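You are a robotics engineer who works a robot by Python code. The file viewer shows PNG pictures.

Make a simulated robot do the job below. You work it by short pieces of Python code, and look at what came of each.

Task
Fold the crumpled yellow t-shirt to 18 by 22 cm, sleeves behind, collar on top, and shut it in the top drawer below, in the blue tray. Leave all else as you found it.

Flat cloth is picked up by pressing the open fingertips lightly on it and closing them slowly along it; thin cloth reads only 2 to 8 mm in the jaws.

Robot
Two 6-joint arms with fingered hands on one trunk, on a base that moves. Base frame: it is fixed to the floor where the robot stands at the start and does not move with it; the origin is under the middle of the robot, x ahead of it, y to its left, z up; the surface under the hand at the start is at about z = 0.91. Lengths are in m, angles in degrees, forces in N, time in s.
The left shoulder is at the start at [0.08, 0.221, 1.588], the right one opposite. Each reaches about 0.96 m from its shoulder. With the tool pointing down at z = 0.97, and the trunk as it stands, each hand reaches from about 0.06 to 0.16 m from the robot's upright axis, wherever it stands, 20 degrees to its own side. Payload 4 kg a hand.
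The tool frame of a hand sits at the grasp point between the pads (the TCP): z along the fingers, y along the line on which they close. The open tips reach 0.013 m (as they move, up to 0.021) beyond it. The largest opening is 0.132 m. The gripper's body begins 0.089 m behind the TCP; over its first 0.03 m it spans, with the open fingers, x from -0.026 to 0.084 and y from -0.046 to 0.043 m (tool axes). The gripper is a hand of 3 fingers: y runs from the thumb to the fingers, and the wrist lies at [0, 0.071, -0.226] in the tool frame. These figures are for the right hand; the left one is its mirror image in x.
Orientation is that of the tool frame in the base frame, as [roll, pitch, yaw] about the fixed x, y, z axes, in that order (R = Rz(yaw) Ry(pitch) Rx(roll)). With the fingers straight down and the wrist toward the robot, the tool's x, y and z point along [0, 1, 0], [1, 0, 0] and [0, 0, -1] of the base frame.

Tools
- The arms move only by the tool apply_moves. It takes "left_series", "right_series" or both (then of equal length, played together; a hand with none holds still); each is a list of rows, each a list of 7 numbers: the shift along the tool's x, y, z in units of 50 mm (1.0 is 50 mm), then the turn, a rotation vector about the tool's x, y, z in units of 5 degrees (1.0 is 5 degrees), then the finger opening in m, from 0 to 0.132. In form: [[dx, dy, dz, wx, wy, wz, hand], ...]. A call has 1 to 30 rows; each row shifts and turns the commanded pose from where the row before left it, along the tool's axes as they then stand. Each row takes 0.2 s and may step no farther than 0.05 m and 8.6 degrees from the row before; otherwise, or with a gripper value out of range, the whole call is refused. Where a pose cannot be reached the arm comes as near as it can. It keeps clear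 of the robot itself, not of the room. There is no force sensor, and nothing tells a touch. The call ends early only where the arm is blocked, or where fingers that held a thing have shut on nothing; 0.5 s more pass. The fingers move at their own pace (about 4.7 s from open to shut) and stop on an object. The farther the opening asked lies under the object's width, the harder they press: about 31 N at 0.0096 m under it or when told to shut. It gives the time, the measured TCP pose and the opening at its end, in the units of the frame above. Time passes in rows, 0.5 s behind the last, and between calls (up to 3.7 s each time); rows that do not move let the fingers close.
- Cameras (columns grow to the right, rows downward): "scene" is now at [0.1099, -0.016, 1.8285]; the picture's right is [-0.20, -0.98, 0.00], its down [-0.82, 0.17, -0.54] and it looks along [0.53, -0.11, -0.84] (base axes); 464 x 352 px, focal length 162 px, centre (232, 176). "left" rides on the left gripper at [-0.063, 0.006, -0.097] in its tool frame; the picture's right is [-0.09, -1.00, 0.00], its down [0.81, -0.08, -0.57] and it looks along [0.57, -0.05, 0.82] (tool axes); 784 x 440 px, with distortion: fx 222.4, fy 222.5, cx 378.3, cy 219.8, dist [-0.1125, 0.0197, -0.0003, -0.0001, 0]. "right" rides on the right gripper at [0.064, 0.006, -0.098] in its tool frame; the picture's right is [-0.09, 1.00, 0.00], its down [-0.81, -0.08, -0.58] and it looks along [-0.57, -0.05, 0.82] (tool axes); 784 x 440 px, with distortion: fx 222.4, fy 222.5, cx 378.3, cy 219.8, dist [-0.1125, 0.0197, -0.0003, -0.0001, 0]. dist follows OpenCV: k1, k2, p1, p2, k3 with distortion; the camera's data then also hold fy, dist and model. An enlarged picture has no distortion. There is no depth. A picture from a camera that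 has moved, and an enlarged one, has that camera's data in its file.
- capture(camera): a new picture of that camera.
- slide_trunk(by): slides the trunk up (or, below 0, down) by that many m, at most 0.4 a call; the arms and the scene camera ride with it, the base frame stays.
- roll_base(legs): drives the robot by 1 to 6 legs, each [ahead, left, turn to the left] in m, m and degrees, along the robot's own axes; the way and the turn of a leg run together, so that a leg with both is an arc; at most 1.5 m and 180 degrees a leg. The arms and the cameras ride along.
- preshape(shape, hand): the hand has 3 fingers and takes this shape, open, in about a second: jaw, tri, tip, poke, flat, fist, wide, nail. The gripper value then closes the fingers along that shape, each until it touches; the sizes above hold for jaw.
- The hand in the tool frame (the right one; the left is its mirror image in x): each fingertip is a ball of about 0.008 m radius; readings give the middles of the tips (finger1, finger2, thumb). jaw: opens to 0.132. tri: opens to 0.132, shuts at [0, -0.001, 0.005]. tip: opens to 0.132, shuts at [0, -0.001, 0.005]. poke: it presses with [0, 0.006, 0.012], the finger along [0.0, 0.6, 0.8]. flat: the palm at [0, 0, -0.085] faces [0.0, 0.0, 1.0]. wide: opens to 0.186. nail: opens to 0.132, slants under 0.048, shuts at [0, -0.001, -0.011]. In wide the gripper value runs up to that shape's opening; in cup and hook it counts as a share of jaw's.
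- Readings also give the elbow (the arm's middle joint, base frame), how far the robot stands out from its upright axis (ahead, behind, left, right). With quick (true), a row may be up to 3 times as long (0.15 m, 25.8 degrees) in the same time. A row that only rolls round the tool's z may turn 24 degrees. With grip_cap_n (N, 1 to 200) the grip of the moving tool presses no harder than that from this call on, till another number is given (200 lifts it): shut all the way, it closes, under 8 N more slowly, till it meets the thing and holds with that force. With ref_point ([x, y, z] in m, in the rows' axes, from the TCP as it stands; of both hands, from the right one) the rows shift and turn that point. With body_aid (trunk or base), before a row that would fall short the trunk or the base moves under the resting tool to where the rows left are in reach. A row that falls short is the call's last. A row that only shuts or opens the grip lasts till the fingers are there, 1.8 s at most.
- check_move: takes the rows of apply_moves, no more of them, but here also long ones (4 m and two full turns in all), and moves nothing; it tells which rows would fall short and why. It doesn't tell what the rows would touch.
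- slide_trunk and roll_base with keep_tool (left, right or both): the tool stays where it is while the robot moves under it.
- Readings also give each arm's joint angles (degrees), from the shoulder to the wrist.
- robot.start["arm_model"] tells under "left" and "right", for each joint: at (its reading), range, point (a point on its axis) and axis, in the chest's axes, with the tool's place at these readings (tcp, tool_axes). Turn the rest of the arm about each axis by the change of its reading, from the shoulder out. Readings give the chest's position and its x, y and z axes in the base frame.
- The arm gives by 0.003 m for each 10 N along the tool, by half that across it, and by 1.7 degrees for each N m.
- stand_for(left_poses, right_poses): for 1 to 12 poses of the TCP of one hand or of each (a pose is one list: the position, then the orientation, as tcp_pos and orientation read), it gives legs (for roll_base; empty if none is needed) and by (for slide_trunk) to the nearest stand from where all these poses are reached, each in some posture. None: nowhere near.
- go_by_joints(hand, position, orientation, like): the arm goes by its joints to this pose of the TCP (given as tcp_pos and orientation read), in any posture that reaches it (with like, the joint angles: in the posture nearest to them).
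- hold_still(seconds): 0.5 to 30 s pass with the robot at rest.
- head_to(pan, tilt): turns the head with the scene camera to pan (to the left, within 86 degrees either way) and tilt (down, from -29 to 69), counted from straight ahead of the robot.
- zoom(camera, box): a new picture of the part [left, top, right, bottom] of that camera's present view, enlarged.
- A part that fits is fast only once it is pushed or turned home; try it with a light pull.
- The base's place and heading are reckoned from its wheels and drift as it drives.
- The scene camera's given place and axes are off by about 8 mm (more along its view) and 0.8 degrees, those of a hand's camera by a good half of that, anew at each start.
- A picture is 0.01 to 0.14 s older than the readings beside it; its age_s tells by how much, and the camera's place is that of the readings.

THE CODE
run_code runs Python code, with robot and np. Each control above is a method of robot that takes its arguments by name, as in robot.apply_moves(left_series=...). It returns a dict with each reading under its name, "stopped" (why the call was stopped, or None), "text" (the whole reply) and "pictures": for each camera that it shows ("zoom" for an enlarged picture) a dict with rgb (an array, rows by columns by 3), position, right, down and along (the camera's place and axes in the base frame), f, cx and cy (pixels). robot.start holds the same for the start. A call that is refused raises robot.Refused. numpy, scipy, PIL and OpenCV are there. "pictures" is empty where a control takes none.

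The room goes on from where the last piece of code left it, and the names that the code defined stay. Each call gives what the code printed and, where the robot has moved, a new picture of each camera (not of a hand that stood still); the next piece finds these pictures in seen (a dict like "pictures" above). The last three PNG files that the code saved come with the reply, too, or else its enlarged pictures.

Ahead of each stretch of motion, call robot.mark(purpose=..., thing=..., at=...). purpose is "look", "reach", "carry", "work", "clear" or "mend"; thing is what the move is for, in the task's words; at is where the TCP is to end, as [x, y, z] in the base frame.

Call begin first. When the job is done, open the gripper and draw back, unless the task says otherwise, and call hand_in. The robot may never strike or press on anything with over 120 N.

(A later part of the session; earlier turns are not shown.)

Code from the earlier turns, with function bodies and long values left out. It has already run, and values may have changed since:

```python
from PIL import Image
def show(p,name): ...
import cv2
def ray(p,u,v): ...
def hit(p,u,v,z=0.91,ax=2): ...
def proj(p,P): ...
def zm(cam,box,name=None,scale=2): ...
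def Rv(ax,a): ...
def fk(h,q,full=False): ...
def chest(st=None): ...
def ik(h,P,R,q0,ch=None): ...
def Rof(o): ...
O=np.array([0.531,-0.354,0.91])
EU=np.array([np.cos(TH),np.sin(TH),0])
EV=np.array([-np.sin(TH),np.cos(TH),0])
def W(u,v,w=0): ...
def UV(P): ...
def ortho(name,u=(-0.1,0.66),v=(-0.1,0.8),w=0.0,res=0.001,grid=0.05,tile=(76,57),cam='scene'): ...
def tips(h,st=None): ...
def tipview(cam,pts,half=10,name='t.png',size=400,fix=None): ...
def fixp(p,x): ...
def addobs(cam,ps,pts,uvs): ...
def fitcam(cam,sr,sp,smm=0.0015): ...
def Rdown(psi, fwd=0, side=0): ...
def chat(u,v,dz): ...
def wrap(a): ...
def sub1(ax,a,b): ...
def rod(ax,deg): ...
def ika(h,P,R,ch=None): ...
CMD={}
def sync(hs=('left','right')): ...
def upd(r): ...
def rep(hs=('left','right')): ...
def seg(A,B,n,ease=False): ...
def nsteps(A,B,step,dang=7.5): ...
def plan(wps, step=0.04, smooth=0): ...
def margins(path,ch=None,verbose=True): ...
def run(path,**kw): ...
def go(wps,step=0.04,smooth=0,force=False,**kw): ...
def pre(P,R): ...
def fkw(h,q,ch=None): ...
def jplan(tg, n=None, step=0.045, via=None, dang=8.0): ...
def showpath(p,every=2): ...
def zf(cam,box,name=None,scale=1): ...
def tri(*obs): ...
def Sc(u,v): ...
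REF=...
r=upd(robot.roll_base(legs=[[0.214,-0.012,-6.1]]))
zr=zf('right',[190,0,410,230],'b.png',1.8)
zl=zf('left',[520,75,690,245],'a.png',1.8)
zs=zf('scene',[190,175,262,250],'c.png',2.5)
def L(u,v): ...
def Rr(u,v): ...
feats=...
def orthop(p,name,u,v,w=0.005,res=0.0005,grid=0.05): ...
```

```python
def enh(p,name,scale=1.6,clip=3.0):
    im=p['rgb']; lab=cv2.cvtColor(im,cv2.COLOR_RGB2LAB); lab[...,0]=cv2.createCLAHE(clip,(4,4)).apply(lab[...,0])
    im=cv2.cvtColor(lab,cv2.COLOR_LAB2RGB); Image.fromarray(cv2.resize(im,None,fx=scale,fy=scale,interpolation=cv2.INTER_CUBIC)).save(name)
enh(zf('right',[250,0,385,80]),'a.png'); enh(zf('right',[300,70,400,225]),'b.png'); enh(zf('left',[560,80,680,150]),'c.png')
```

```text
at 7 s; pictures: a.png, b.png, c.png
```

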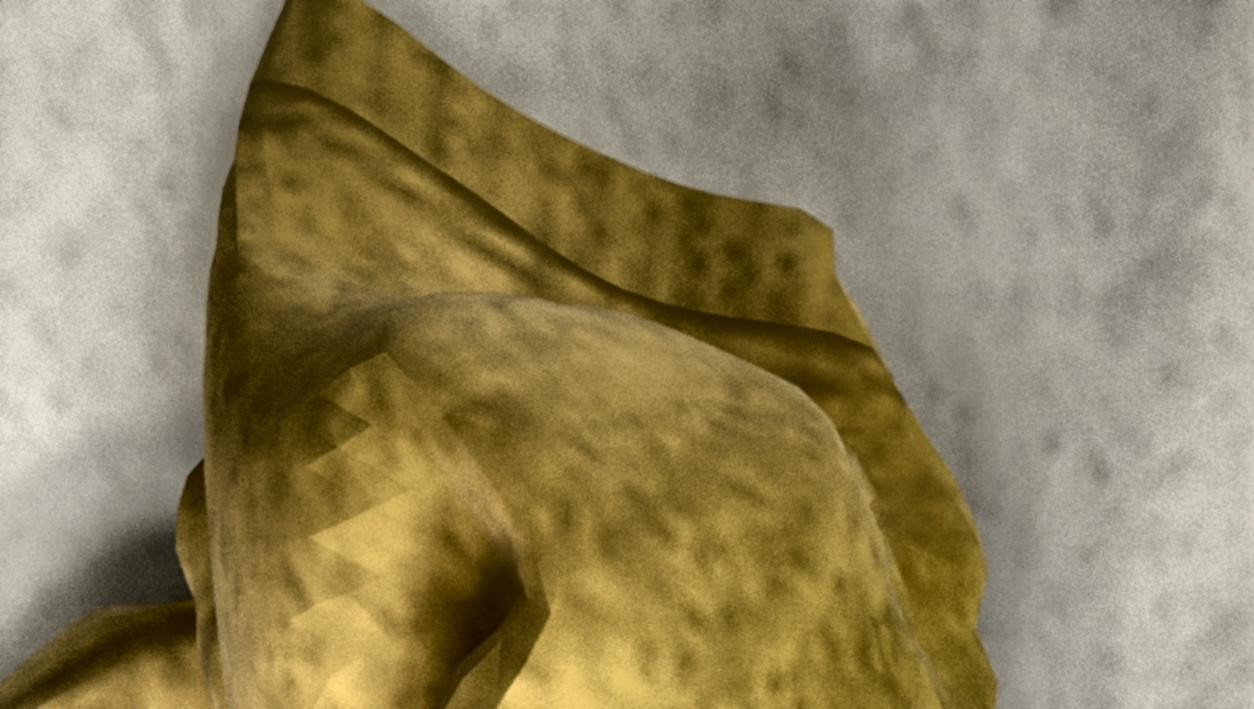

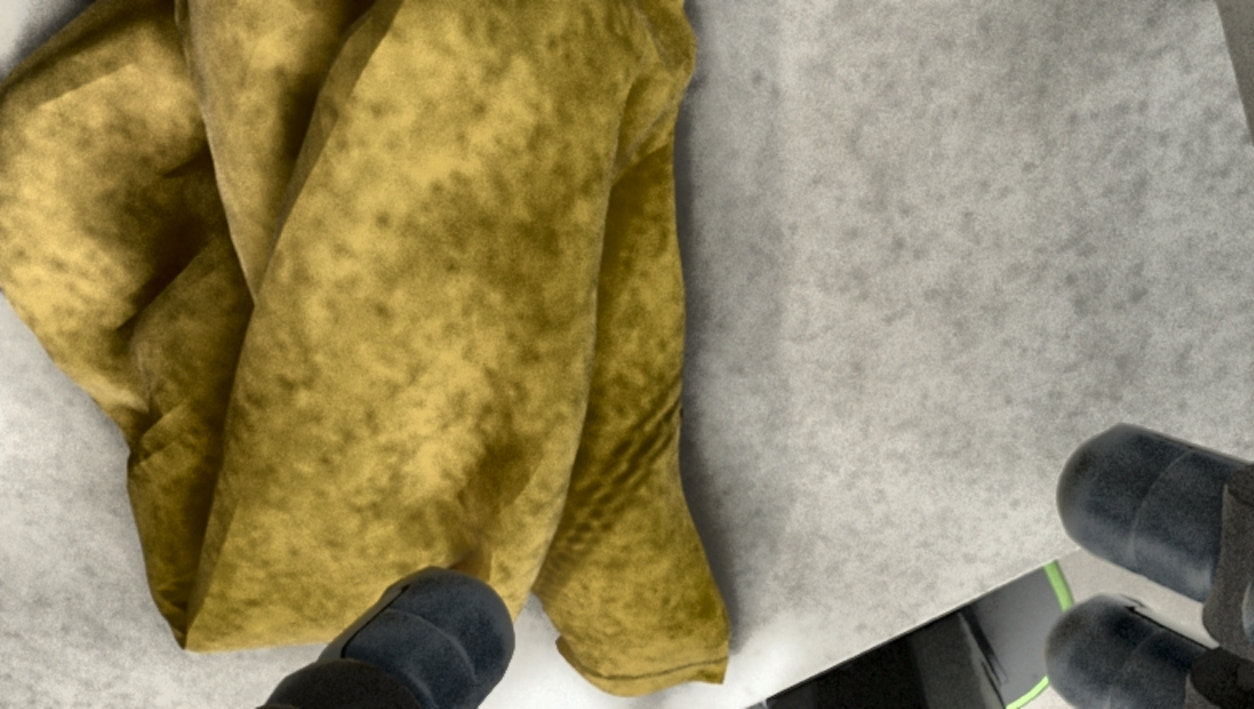

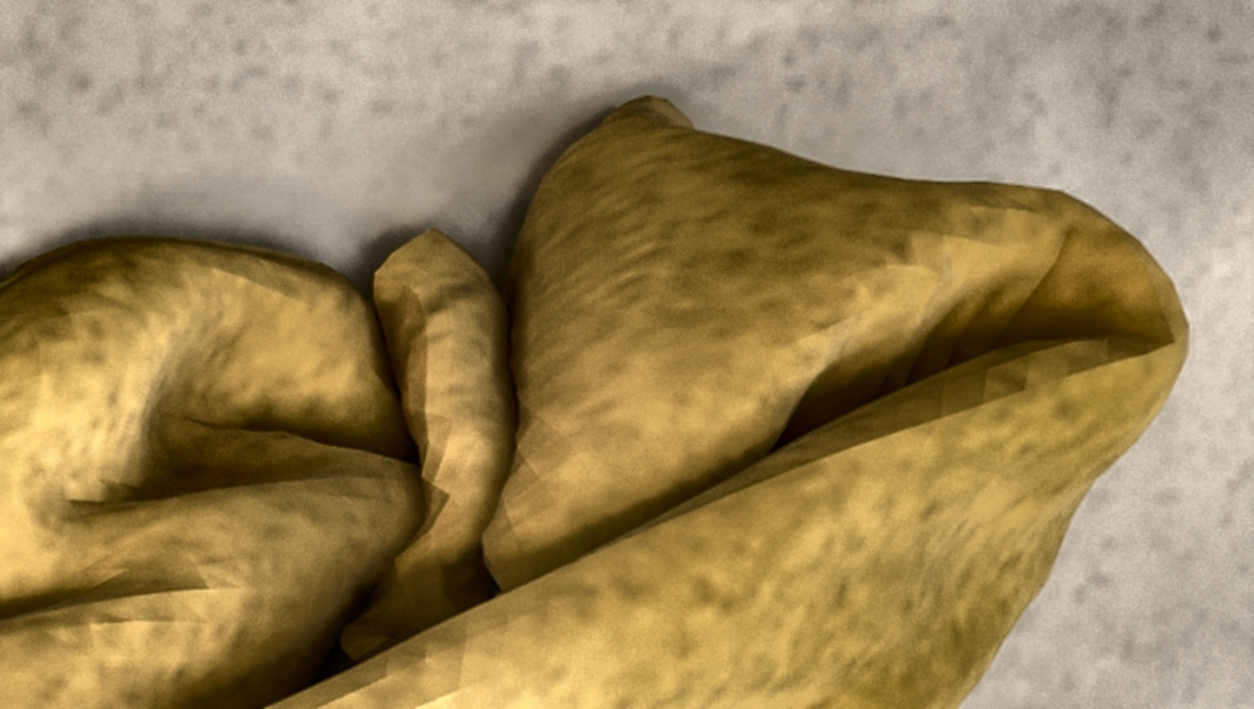

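```python
def shut(hs,g=0.0,n=1,**kw):
    hs=[hs] if isinstance(hs,str) else hs
    r=run({h:[(*CMD[h],g)]*n for h in hs},**kw); rep(hs); return r
G=W(0.066,0.163,0.018); Rg=Rdown(-113)
robot.mark(purpose='reach',thing='sleeve of the yellow t-shirt',at=[float(x) for x in G])
r=go([dict(right=(G+[0,0,0.06],Rg,0.054)),dict(right=(G+[0,0,0.015],Rg,0.054),step=0.025),dict(right=(G,Rg,0.054),step=0.008)],smooth=1)
zr=zf('right',[230,100,560,300],'a.png',1.5); zl=zf('left',[520,75,690,245],'b.png',1.5)
```

```text
right 7 margins 26 31 36 40 42 44 45 | max dq 5 end q [ -4.  -9.   0.  95.  37. -70. 109.]
t 8.9 stopped None
right uvw [0.0674 0.1627 0.0183] err [ 1.3234 -0.4082  0.3   ] ang 0.2 open 0.0536 q [-4.5, -9.4, 0.0, 96.2, 37.2, -70.1, 109.6]
   tips [[0.0121, 0.0351, 0.0054], [-0.0117, 0.0346, 0.005], [0.0007, -0.0367, 0.0035]] w [0.013  0.0133 0.0147]
at 9 s; pictures: scene, right, a.png, b.png
```

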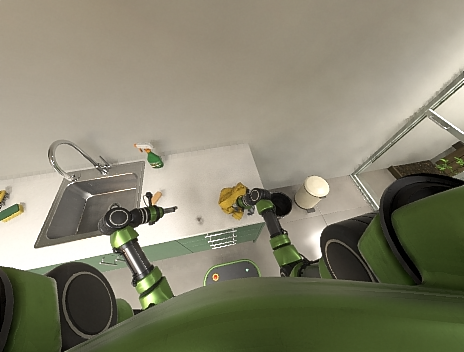

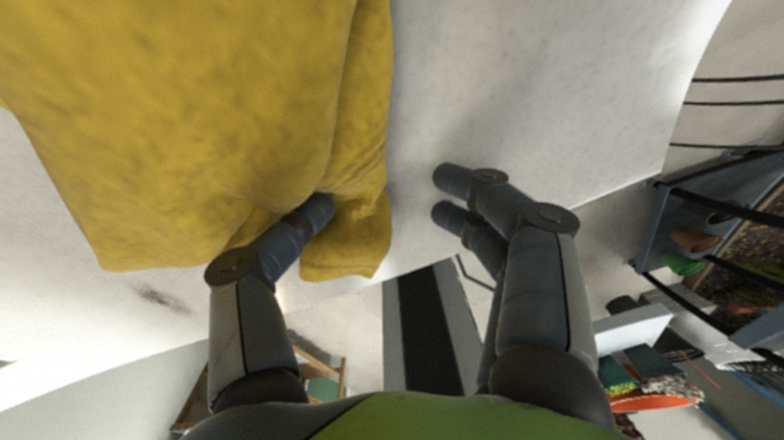

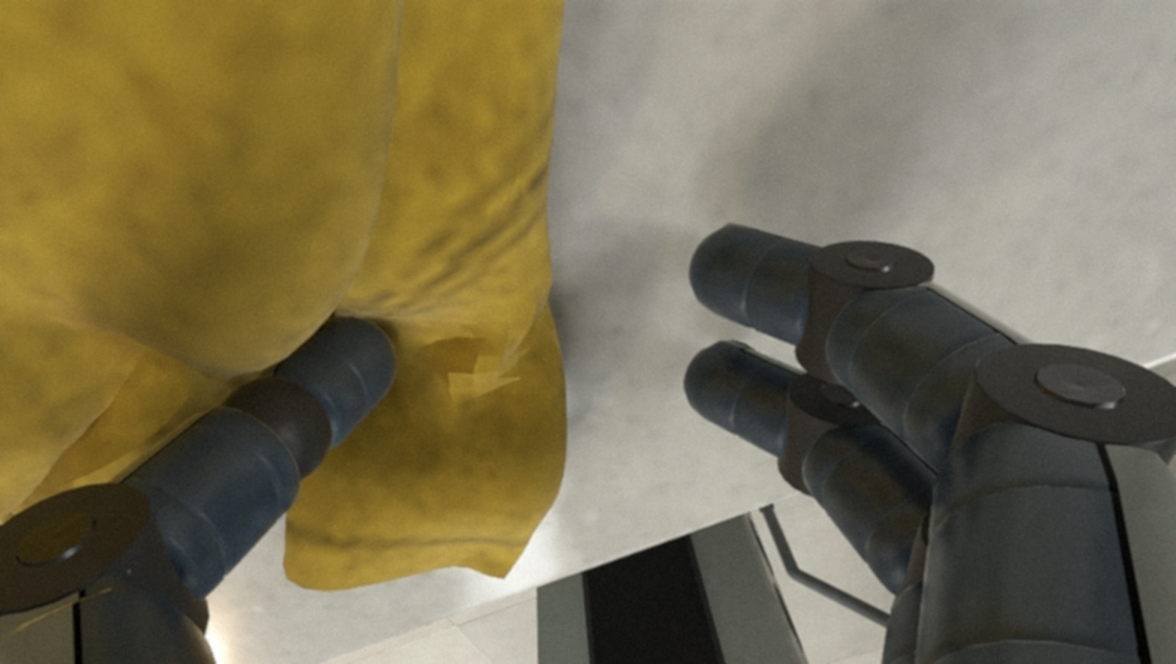

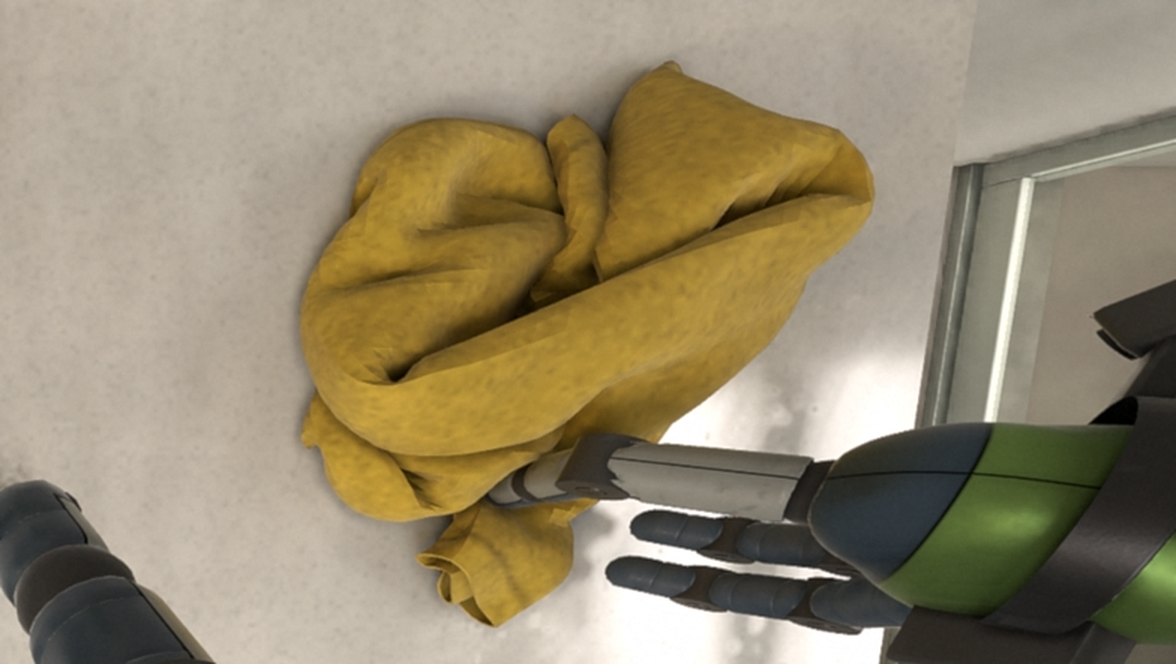

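```python
G2=G-[0,0,0.002]
r=go([dict(right=(G2,None,0.045)),dict(right=(G2,None,0.02),n=5)])
r=shut('right',0.0,1)
zr=zf('right',[270,100,520,280],'a.png',1.2)
```

```text
right 6 margins 45 45 45 45 45 45 | max dq 0 end q [ -4.  -9.   0.  95.  38. -70. 109.]
t 11.3 stopped None
right uvw [0.0674 0.163  0.0159] err [ 1.4234 -0.1082 -0.1   ] ang 0.3 open 0.0144 q [-4.6, -9.3, 0.0, 95.7, 37.1, -69.7, 109.5]
   tips [[0.0126, 0.0094, 0.0027], [-0.0115, 0.0109, 0.0029], [0.0, -0.0073, 0.0]] w [0.0133 0.013  0.0159]
t 12.2 stopped None
right uvw [0.0673 0.1631 0.0159] err [ 1.3234 -0.0082 -0.1   ] ang 0.3 open 0.0094 q [-4.6, -9.3, 0.0, 95.7, 37.1, -69.7, 109.5]
   tips [[0.0127, 0.0081, 0.0027], [-0.0123, 0.0082, 0.0021], [-0.001, -0.0057, 0.0003]] w [0.0133 0.0138 0.0156]
at 12 s; pictures: scene, right, a.png
```

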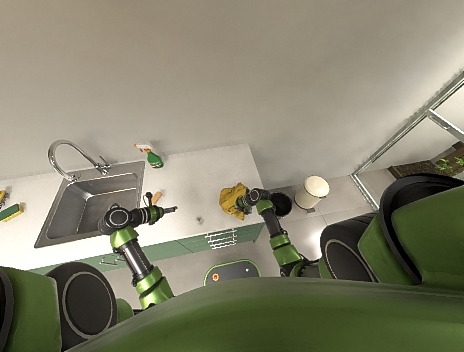

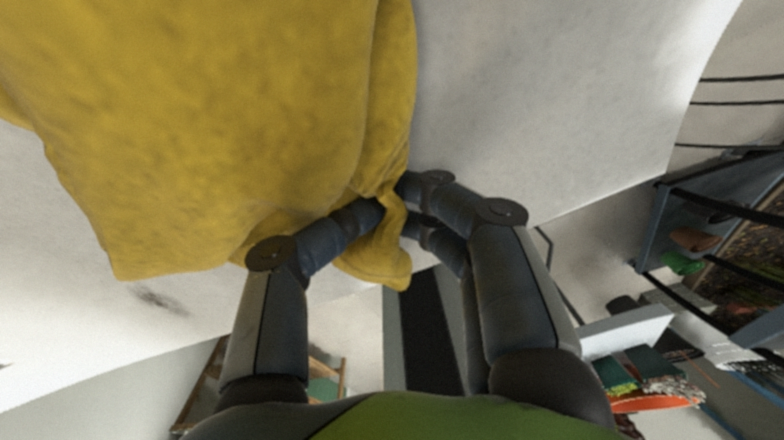

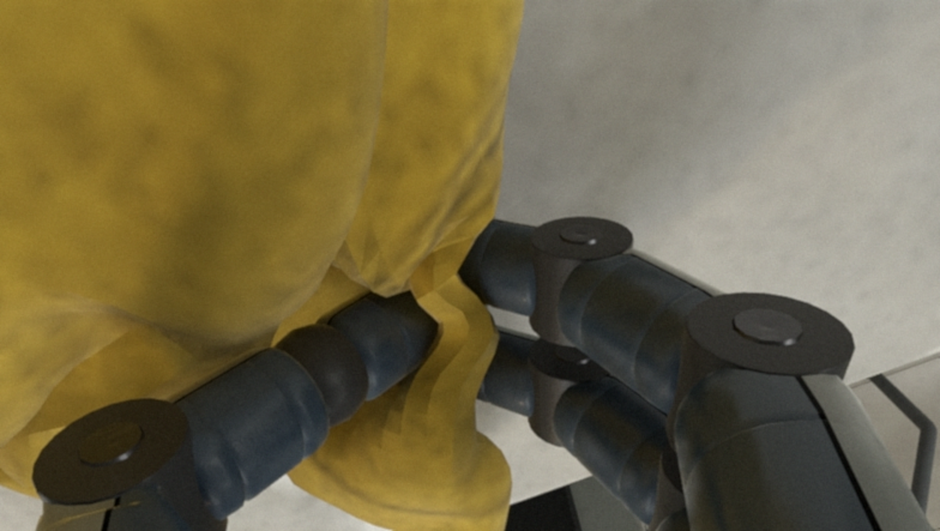

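```python
for P in ((0.2,0.2,0.56),(0.25,0.15,0.58),(0.3,0.2,0.56)):
  print(P)
  for psi in (0,-30,-60,-90,-120):
    print(psi,[ (fw,sd,int(ika('right',W(*P),Rdown(psi,fw,sd))[0][1])) for fw,sd in ((30,0),(45,0),(60,0),(80,0),(30,30),(45,45),(60,30),(20,60),(40,70))])
```

```text
(0.2, 0.2, 0.56)
0 [(30, 0, -58), (45, 0, -49), (60, 0, -36), (80, 0, -12), (30, 30, -37), (45, 45, -21), (60, 30, -23), (20, 60, -20), (40, 70, -8)]
-30 [(30, 0, -41), (45, 0, -37), (60, 0, -27), (80, 0, -3), (30, 30, -19), (45, 45, -5), (60, 30, -7), (20, 60, -5), (40, 70, 4)]
-60 [(30, 0, -25), (45, 0, -19), (60, 0, -9), (80, 0, 0), (30, 30, -1), (45, 45, 12), (60, 30, 9), (20, 60, 12), (40, 70, 20)]
-90 [(30, 0, -10), (45, 0, -1), (60, 0, 2), (80, 0, 0), (30, 30, 14), (45, 45, 16), (60, 30, 7), (20, 60, 29), (40, 70, 28)]
-120 [(30, 0, 1), (45, 0, 4), (60, 0, 0), (80, 0, 0), (30, 30, 13), (45, 45, 11), (60, 30, 4), (20, 60, 17), (40, 70, 22)]
(0.25, 0.15, 0.58)
0 [(30, 0, -54), (45, 0, -46), (60, 0, -34), (80, 0, -11), (30, 30, -38), (45, 45, -21), (60, 30, -22), (20, 60, -24), (40, 70, -10)]
-30 [(30, 0, -41), (45, 0, -36), (60, 0, -26), (80, 0, -4), (30, 30, -21), (45, 45, -7), (60, 30, -8), (20, 60, -9), (40, 70, 0)]
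-60 [(30, 0, -24), (45, 0, -18), (60, 0, -8), (80, 0, 6), (30, 30, -3), (45, 45, 10), (60, 30, 10), (20, 60, 8), (40, 70, 16)]
-90 [(30, 0, -8), (45, 0, 0), (60, 0, 10), (80, 0, 6), (30, 30, 13), (45, 45, 27), (60, 30, 16), (20, 60, 26), (40, 70, 35)]
-120 [(30, 0, 3), (45, 0, 12), (60, 0, 7), (80, 0, 6), (30, 30, 21), (45, 45, 21), (60, 30, 13), (20, 60, 20), (40, 70, 32)]
(0.3, 0.2, 0.56)
0 [(30, 0, -44), (45, 0, -36), (60, 0, -24), (80, 0, -2), (30, 30, -32), (45, 45, -16), (60, 30, -14), (20, 60, -20), (40, 70, -6)]
-30 [(30, 0, -33), (45, 0, -26), (60, 0, -16), (80, 0, 5), (30, 30, -17), (45, 45, -2), (60, 30, -1), (20, 60, -7), (40, 70, 4)]
-60 [(30, 0, -16), (45, 0, -10), (60, 0, 0), (80, 0, 16), (30, 30, 0), (45, 45, 14), (60, 30, 16), (20, 60, 10), (40, 70, 19)]
-90 [(30, 0, 0), (45, 0, 8), (60, 0, 19), (80, 0, 16), (30, 30, 18), (45, 45, 33), (60, 30, 25), (20, 60, 29), (40, 70, 38)]
-120 [(30, 0, 12), (45, 0, 22), (60, 0, 17), (80, 0, 17), (30, 30, 26), (45, 45, 29), (60, 30, 22), (20, 60, 27), (40, 70, 41)]
at 12 s; pictures: none, as the robot has not moved
```

```python
top=W(0.24,0.2,0.56)
robot.mark(purpose='work',thing='yellow t-shirt (lift it so that it hangs out)',at=[float(x) for x in top])
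r=go([dict(right=(W(0.075,0.165,0.08),Rdown(-112,2,3),0),step=0.02),dict(right=(W(0.16,0.18,0.3),Rdown(-102,16,20),0),step=0.03),dict(right=(top,Rdown(-90,36,42),0),step=0.03)],smooth=2)
zs=zf('scene',[150,80,290,240],'a.png',2.5); zl=zf('left',[450,0,784,300],'b.png',1.5)
```

```text
right 22 margins 43 41 39 37 34 32 29 27 25 23 22 21 20 20 20 21 21 22 23 24 25 26 | max dq 3 end q [  9.  29.   0. 121.  83. -88. 117.]
t 17.3 stopped None
right uvw [0.2416 0.1994 0.5591] err [ 1.5091 -0.7175 -0.9   ] ang 0.2 open 0.0086 q [9.4, 28.7, 0.0, 121.5, 83.7, -88.7, 118.0]
   tips [[0.0127, 0.0081, 0.0027], [-0.0114, 0.0066, 0.0031], [-0.001, -0.0057, 0.0003]] w [0.5593 0.5471 0.5619]
at 18 s; pictures: scene, right, a.png, b.png
```

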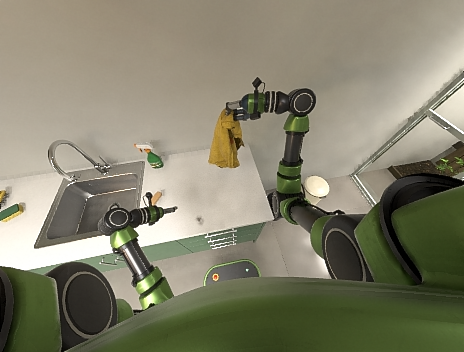

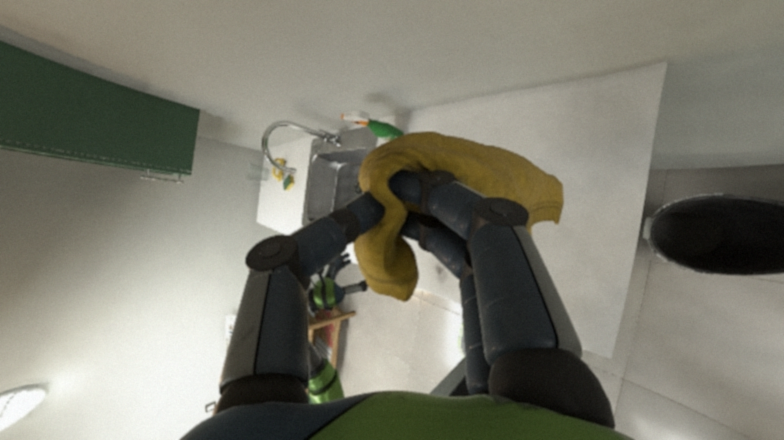

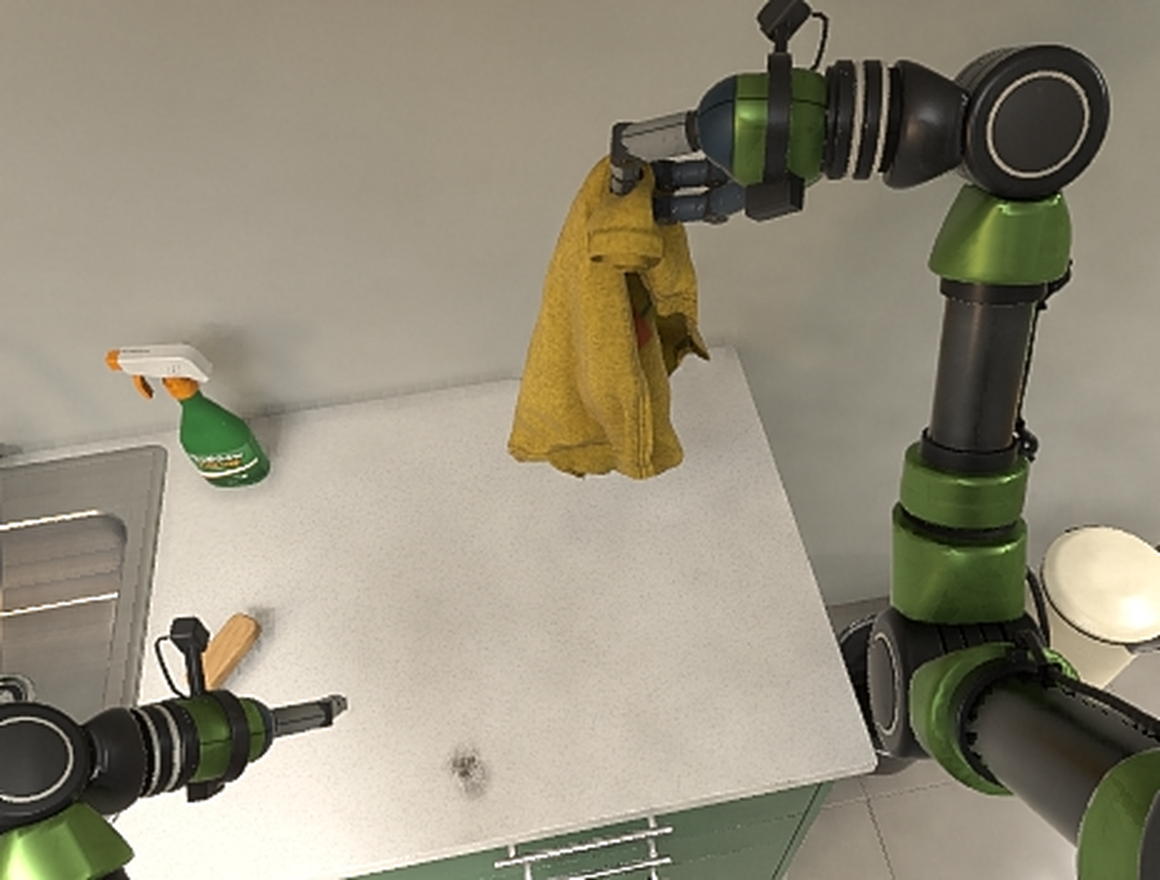

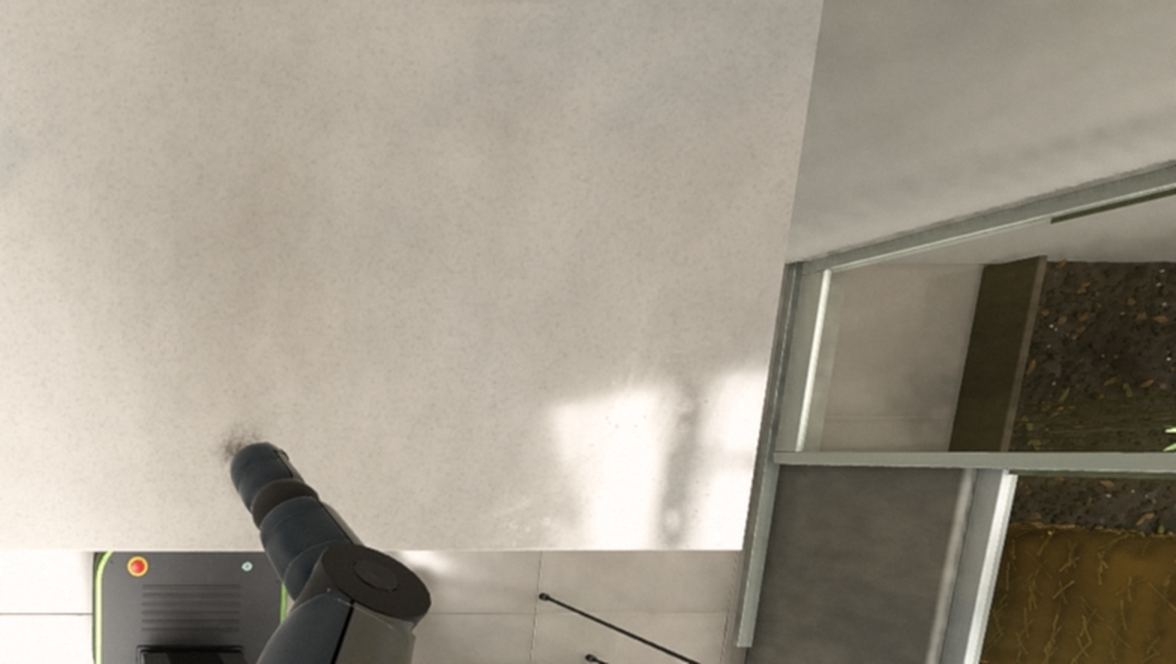

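```python
zs=zf('scene',[195,103,262,173],'a.png',2.8); zr=zf('right',[330,100,600,310],'b.png',1.5)
fl=robot.capture(camera='left')['pictures']['left']; show(fl,'c.png')
```

```text
at 20 s; pictures: a.png, b.png, c.png
```

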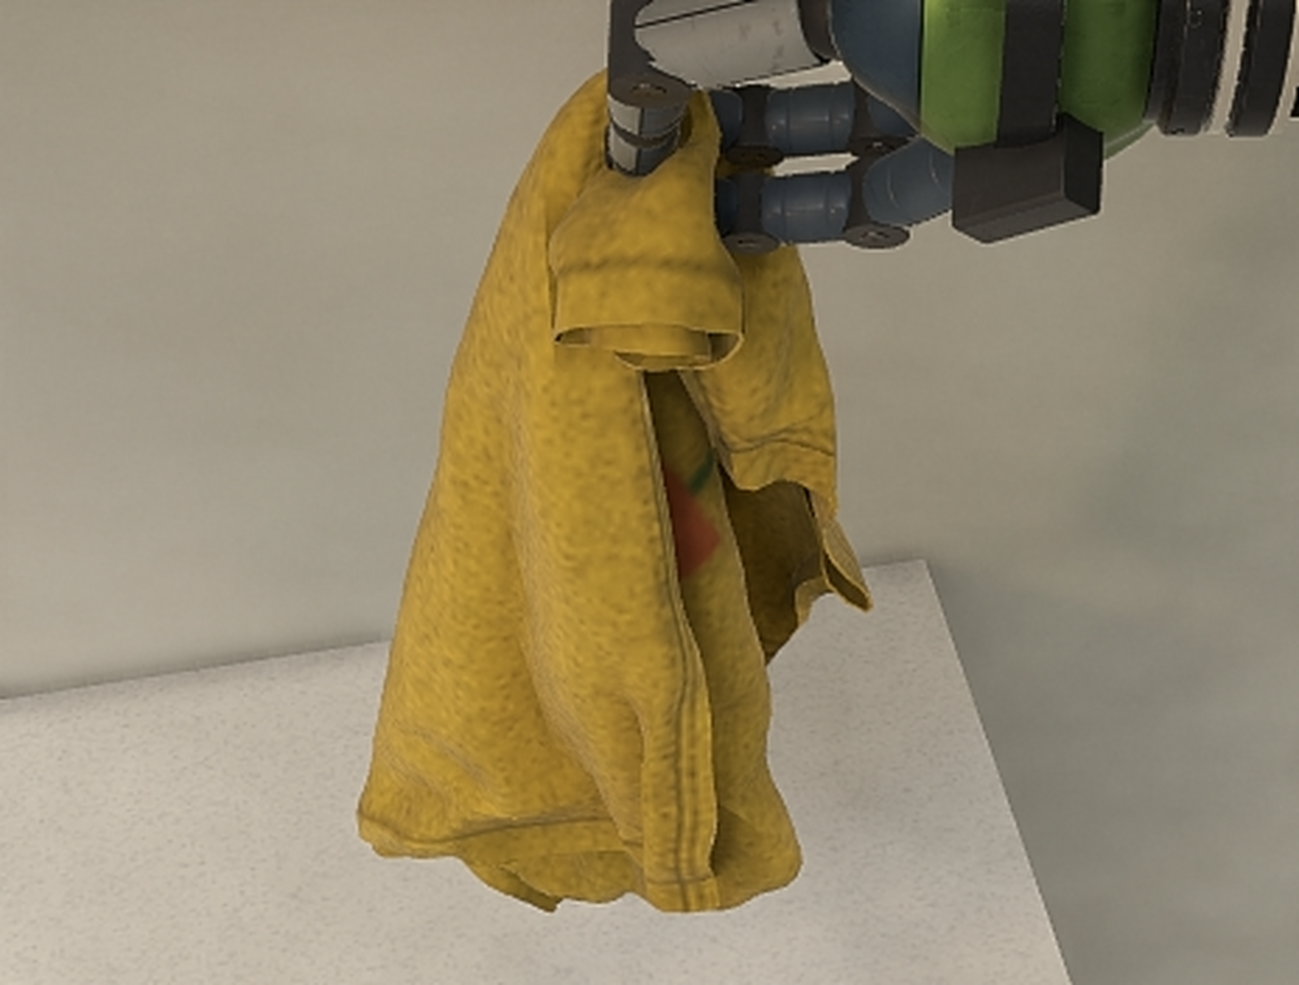

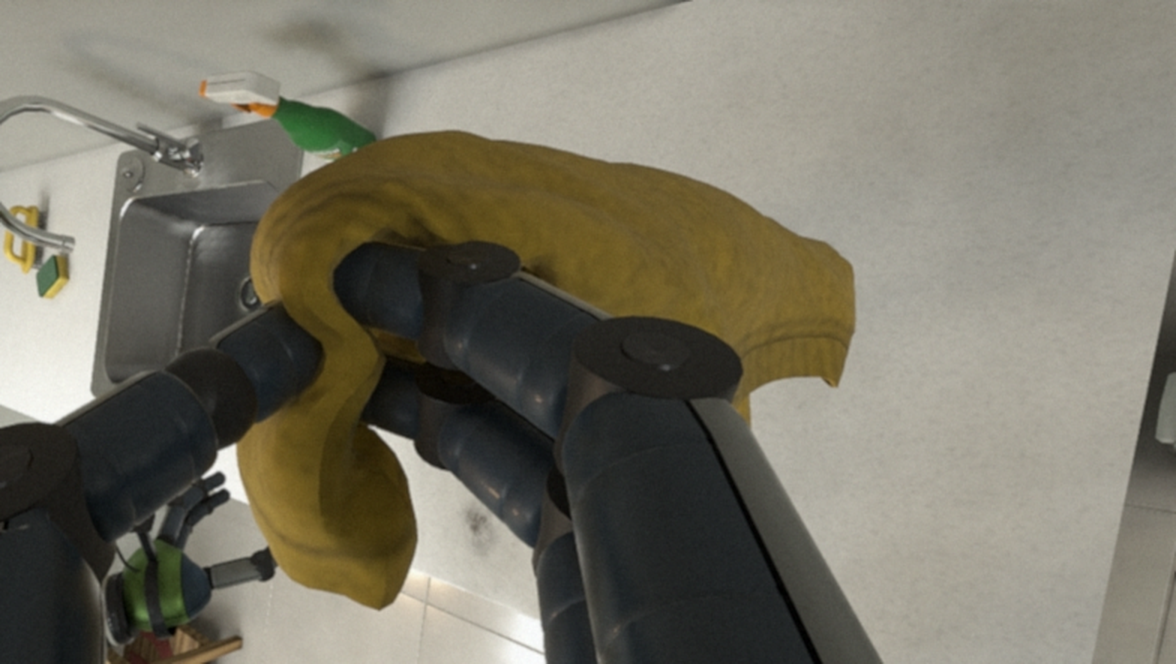

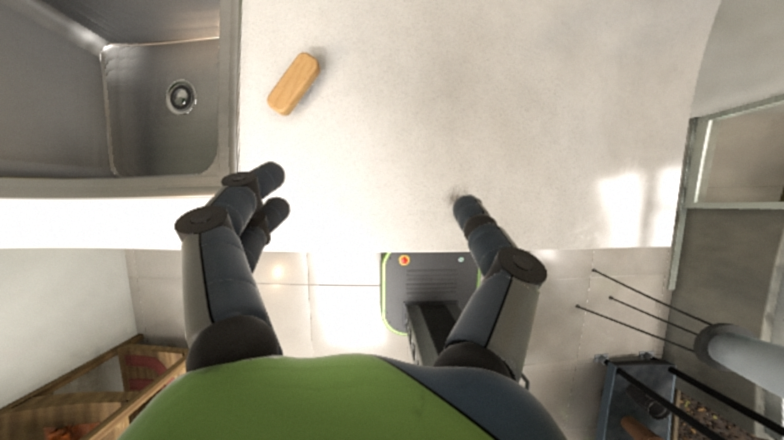

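```python
def Raz(az,fw,psi): return Rv([0,0,1],az)@Rdown(psi,fw)
print('collar corner',[ (UV(X),e) for X,e in [tri((zs,870/2.8,607/2.8),(zr,836/1.5,386/1.5))]])
for P in ((0.33,0.2,0.52),(0.38,0.2,0.52),(0.38,0.15,0.52),(0.35,0.1,0.52)):
    print(P,[(az,fw,psi,int(ika('right',W(*P),Raz(az,fw,psi))[0][1])) for az,fw,psi in ((0,85,0),(0,75,0),(0,85,-30),(0,70,-30),(-20,85,-30),(-20,75,-45),(-30,70,-60),(-40,60,-70))])
for P in ((0.14,0.36,0.22),(0.2,0.33,0.22),(0.3,0.25,0.2)):
    print(P,[(az,fw,psi,int(ika('left',W(*P),Raz(az,fw,psi))[0][1])) for az,fw,psi in ((0,90,90),(-30,90,90),(-30,75,90),(-60,80,90),(-45,70,90))])
```

```text
collar corner [(array([0.2527, 0.1288, 0.3659]), [1.6, 1.6])]
(0.33, 0.2, 0.52) [(0, 85, 0, 13), (0, 75, 0, 0), (0, 85, -30, 21), (0, 70, -30, 1), (-20, 85, -30, 22), (-20, 75, -45, 18), (-30, 70, -60, 24), (-40, 60, -70, 22)]
(0.38, 0.2, 0.52) [(0, 85, 0, 17), (0, 75, 0, 5), (0, 85, -30, 25), (0, 70, -30, 6), (-20, 85, -30, 26), (-20, 75, -45, 23), (-30, 70, -60, 29), (-40, 60, -70, 28)]
(0.38, 0.15, 0.52) [(0, 85, 0, 17), (0, 75, 0, 4), (0, 85, -30, 23), (0, 70, -30, 5), (-20, 85, -30, 26), (-20, 75, -45, 22), (-30, 70, -60, 28), (-40, 60, -70, 26)]
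(0.35, 0.1, 0.52) [(0, 85, 0, 14), (0, 75, 0, 0), (0, 85, -30, 19), (0, 70, -30, 0), (-20, 85, -30, 22), (-20, 75, -45, 18), (-30, 70, -60, 24), (-40, 60, -70, 22)]
(0.14, 0.36, 0.22) [(0, 90, 90, 41), (-30, 90, 90, 40), (-30, 75, 90, 37), (-60, 80, 90, 3), (-45, 70, 90, 19)]
(0.2, 0.33, 0.22) [(0, 90, 90, 47), (-30, 90, 90, 47), (-30, 75, 90, 45), (-60, 80, 90, 9), (-45, 70, 90, 24)]
(0.3, 0.25, 0.2) [(0, 90, 90, 26), (-30, 90, 90, 56), (-30, 75, 90, 56), (-60, 80, 90, 20), (-45, 70, 90, 36)]
at 20 s; pictures: none, as the robot has not moved
```

```python
TR=(W(0.36,0.2,0.55),Raz(-10,84,-15),0.0); TL=(W(0.11,0.38,0.26),Raz(-35,88,90),0.06)
p=jplan(dict(right=TR,left=TL),step=0.03,dang=6); ok=margins(p); showpath(p)
if ok:
    robot.mark(purpose='reach',thing='other shoulder of the yellow t-shirt',at=[float(x) for x in TL[0]])
    r=run(p); rep()
    zs=zf('scene',[180,90,262,190],'a.png',2.8)
```

```text
right 21 margins 26 25 25 24 23 23 22 21 21 20 20 19 18 18 17 16 16 15 14 14 13 | max dq 5 end q [ -19.   31.    0.  116.  -11. -102.   30.]
left 21 margins 10 11 12 13 14 15 16 17 18 18 19 20 21 22 23 24 25 25 26 27 28 | max dq 3 end q [ 12. -20.   0. 109.  88. -87.   0.]
right (0.26 0.20 0.55) (0.28 0.20 0.54) (0.30 0.19 0.53) (0.32 0.19 0.53) (0.34 0.19 0.53) (0.35 0.19 0.53) (0.35 0.18 0.53) (0.36 0.19 0.53) (0.36 0.19 0.54) (0.36 0.19 0.54) (0.36 0.20 0.55)
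left (0.08 0.54 0.22) (0.09 0.52 0.22) (0.10 0.50 0.22) (0.10 0.48 0.22) (0.11 0.46 0.23) (0.11 0.44 0.23) (0.11 0.42 0.24) (0.11 0.41 0.24) (0.11 0.40 0.25) (0.11 0.39 0.25) (0.11 0.38 0.26)
t 25.1 stopped None
left uvw [0.1102 0.3804 0.2605] err [0.2818 0.3798 0.5   ] ang 0.3 open 0.0594 q [12.2, -20.6, 0.0, 109.5, 88.7, -86.9, 0.4]
   tips [[-0.0116, 0.0378, 0.0058], [0.0127, 0.0385, 0.0047], [-0.0006, -0.0393, 0.0037]] w [0.2717 0.2474 0.2612]
right uvw [0.3619 0.2003 0.5486] err [ 1.9664  0.1259 -1.4   ] ang 0.2 open 0.0083 q [-19.3, 31.0, 0.0, 116.0, -11.4, -102.0, 30.0]
   tips [[0.0127, 0.0081, 0.0027], [-0.0114, 0.0066, 0.0031], [-0.0002, -0.005, -0.0003]] w [0.5594 0.5516 0.5438]
at 25 s; pictures: scene, right, left, a.png
```

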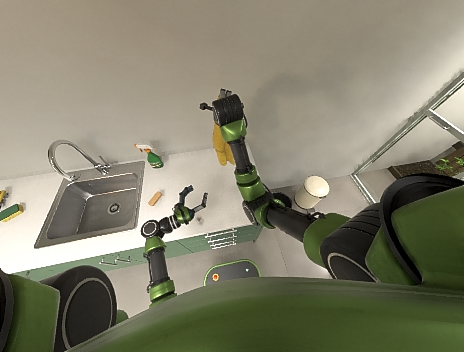

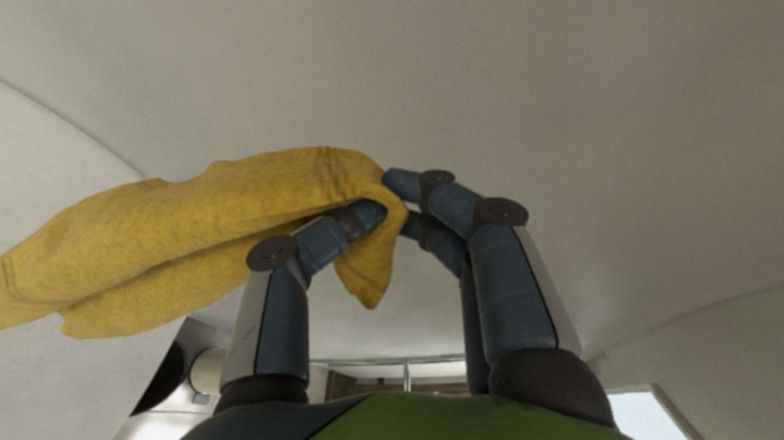

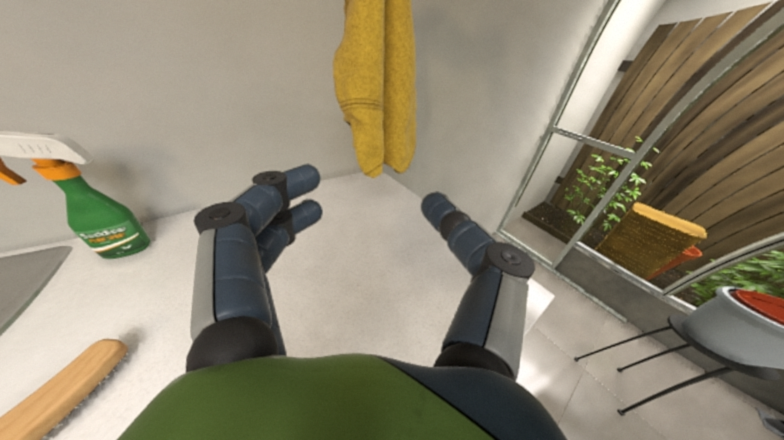

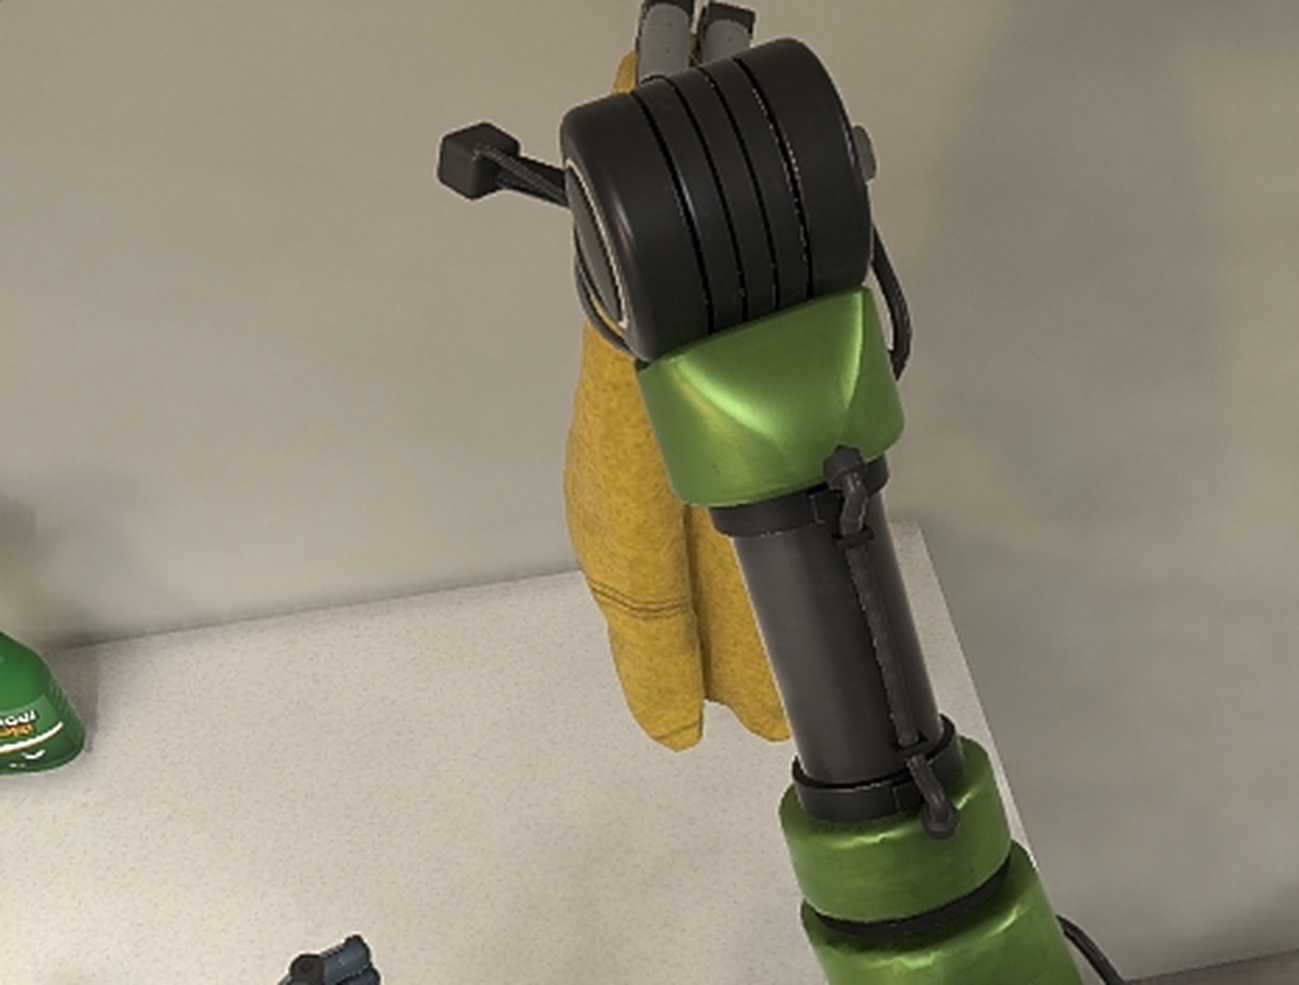

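```python
zs=zf('scene',[205,130,245,172],'a.png',2.5); zl=zf('left',[300,0,450,190],'b.png',1.8); zr=zf('right',[0,110,400,360],'c.png',1.8)
```

```text
at 28 s; pictures: a.png, b.png, c.png
```

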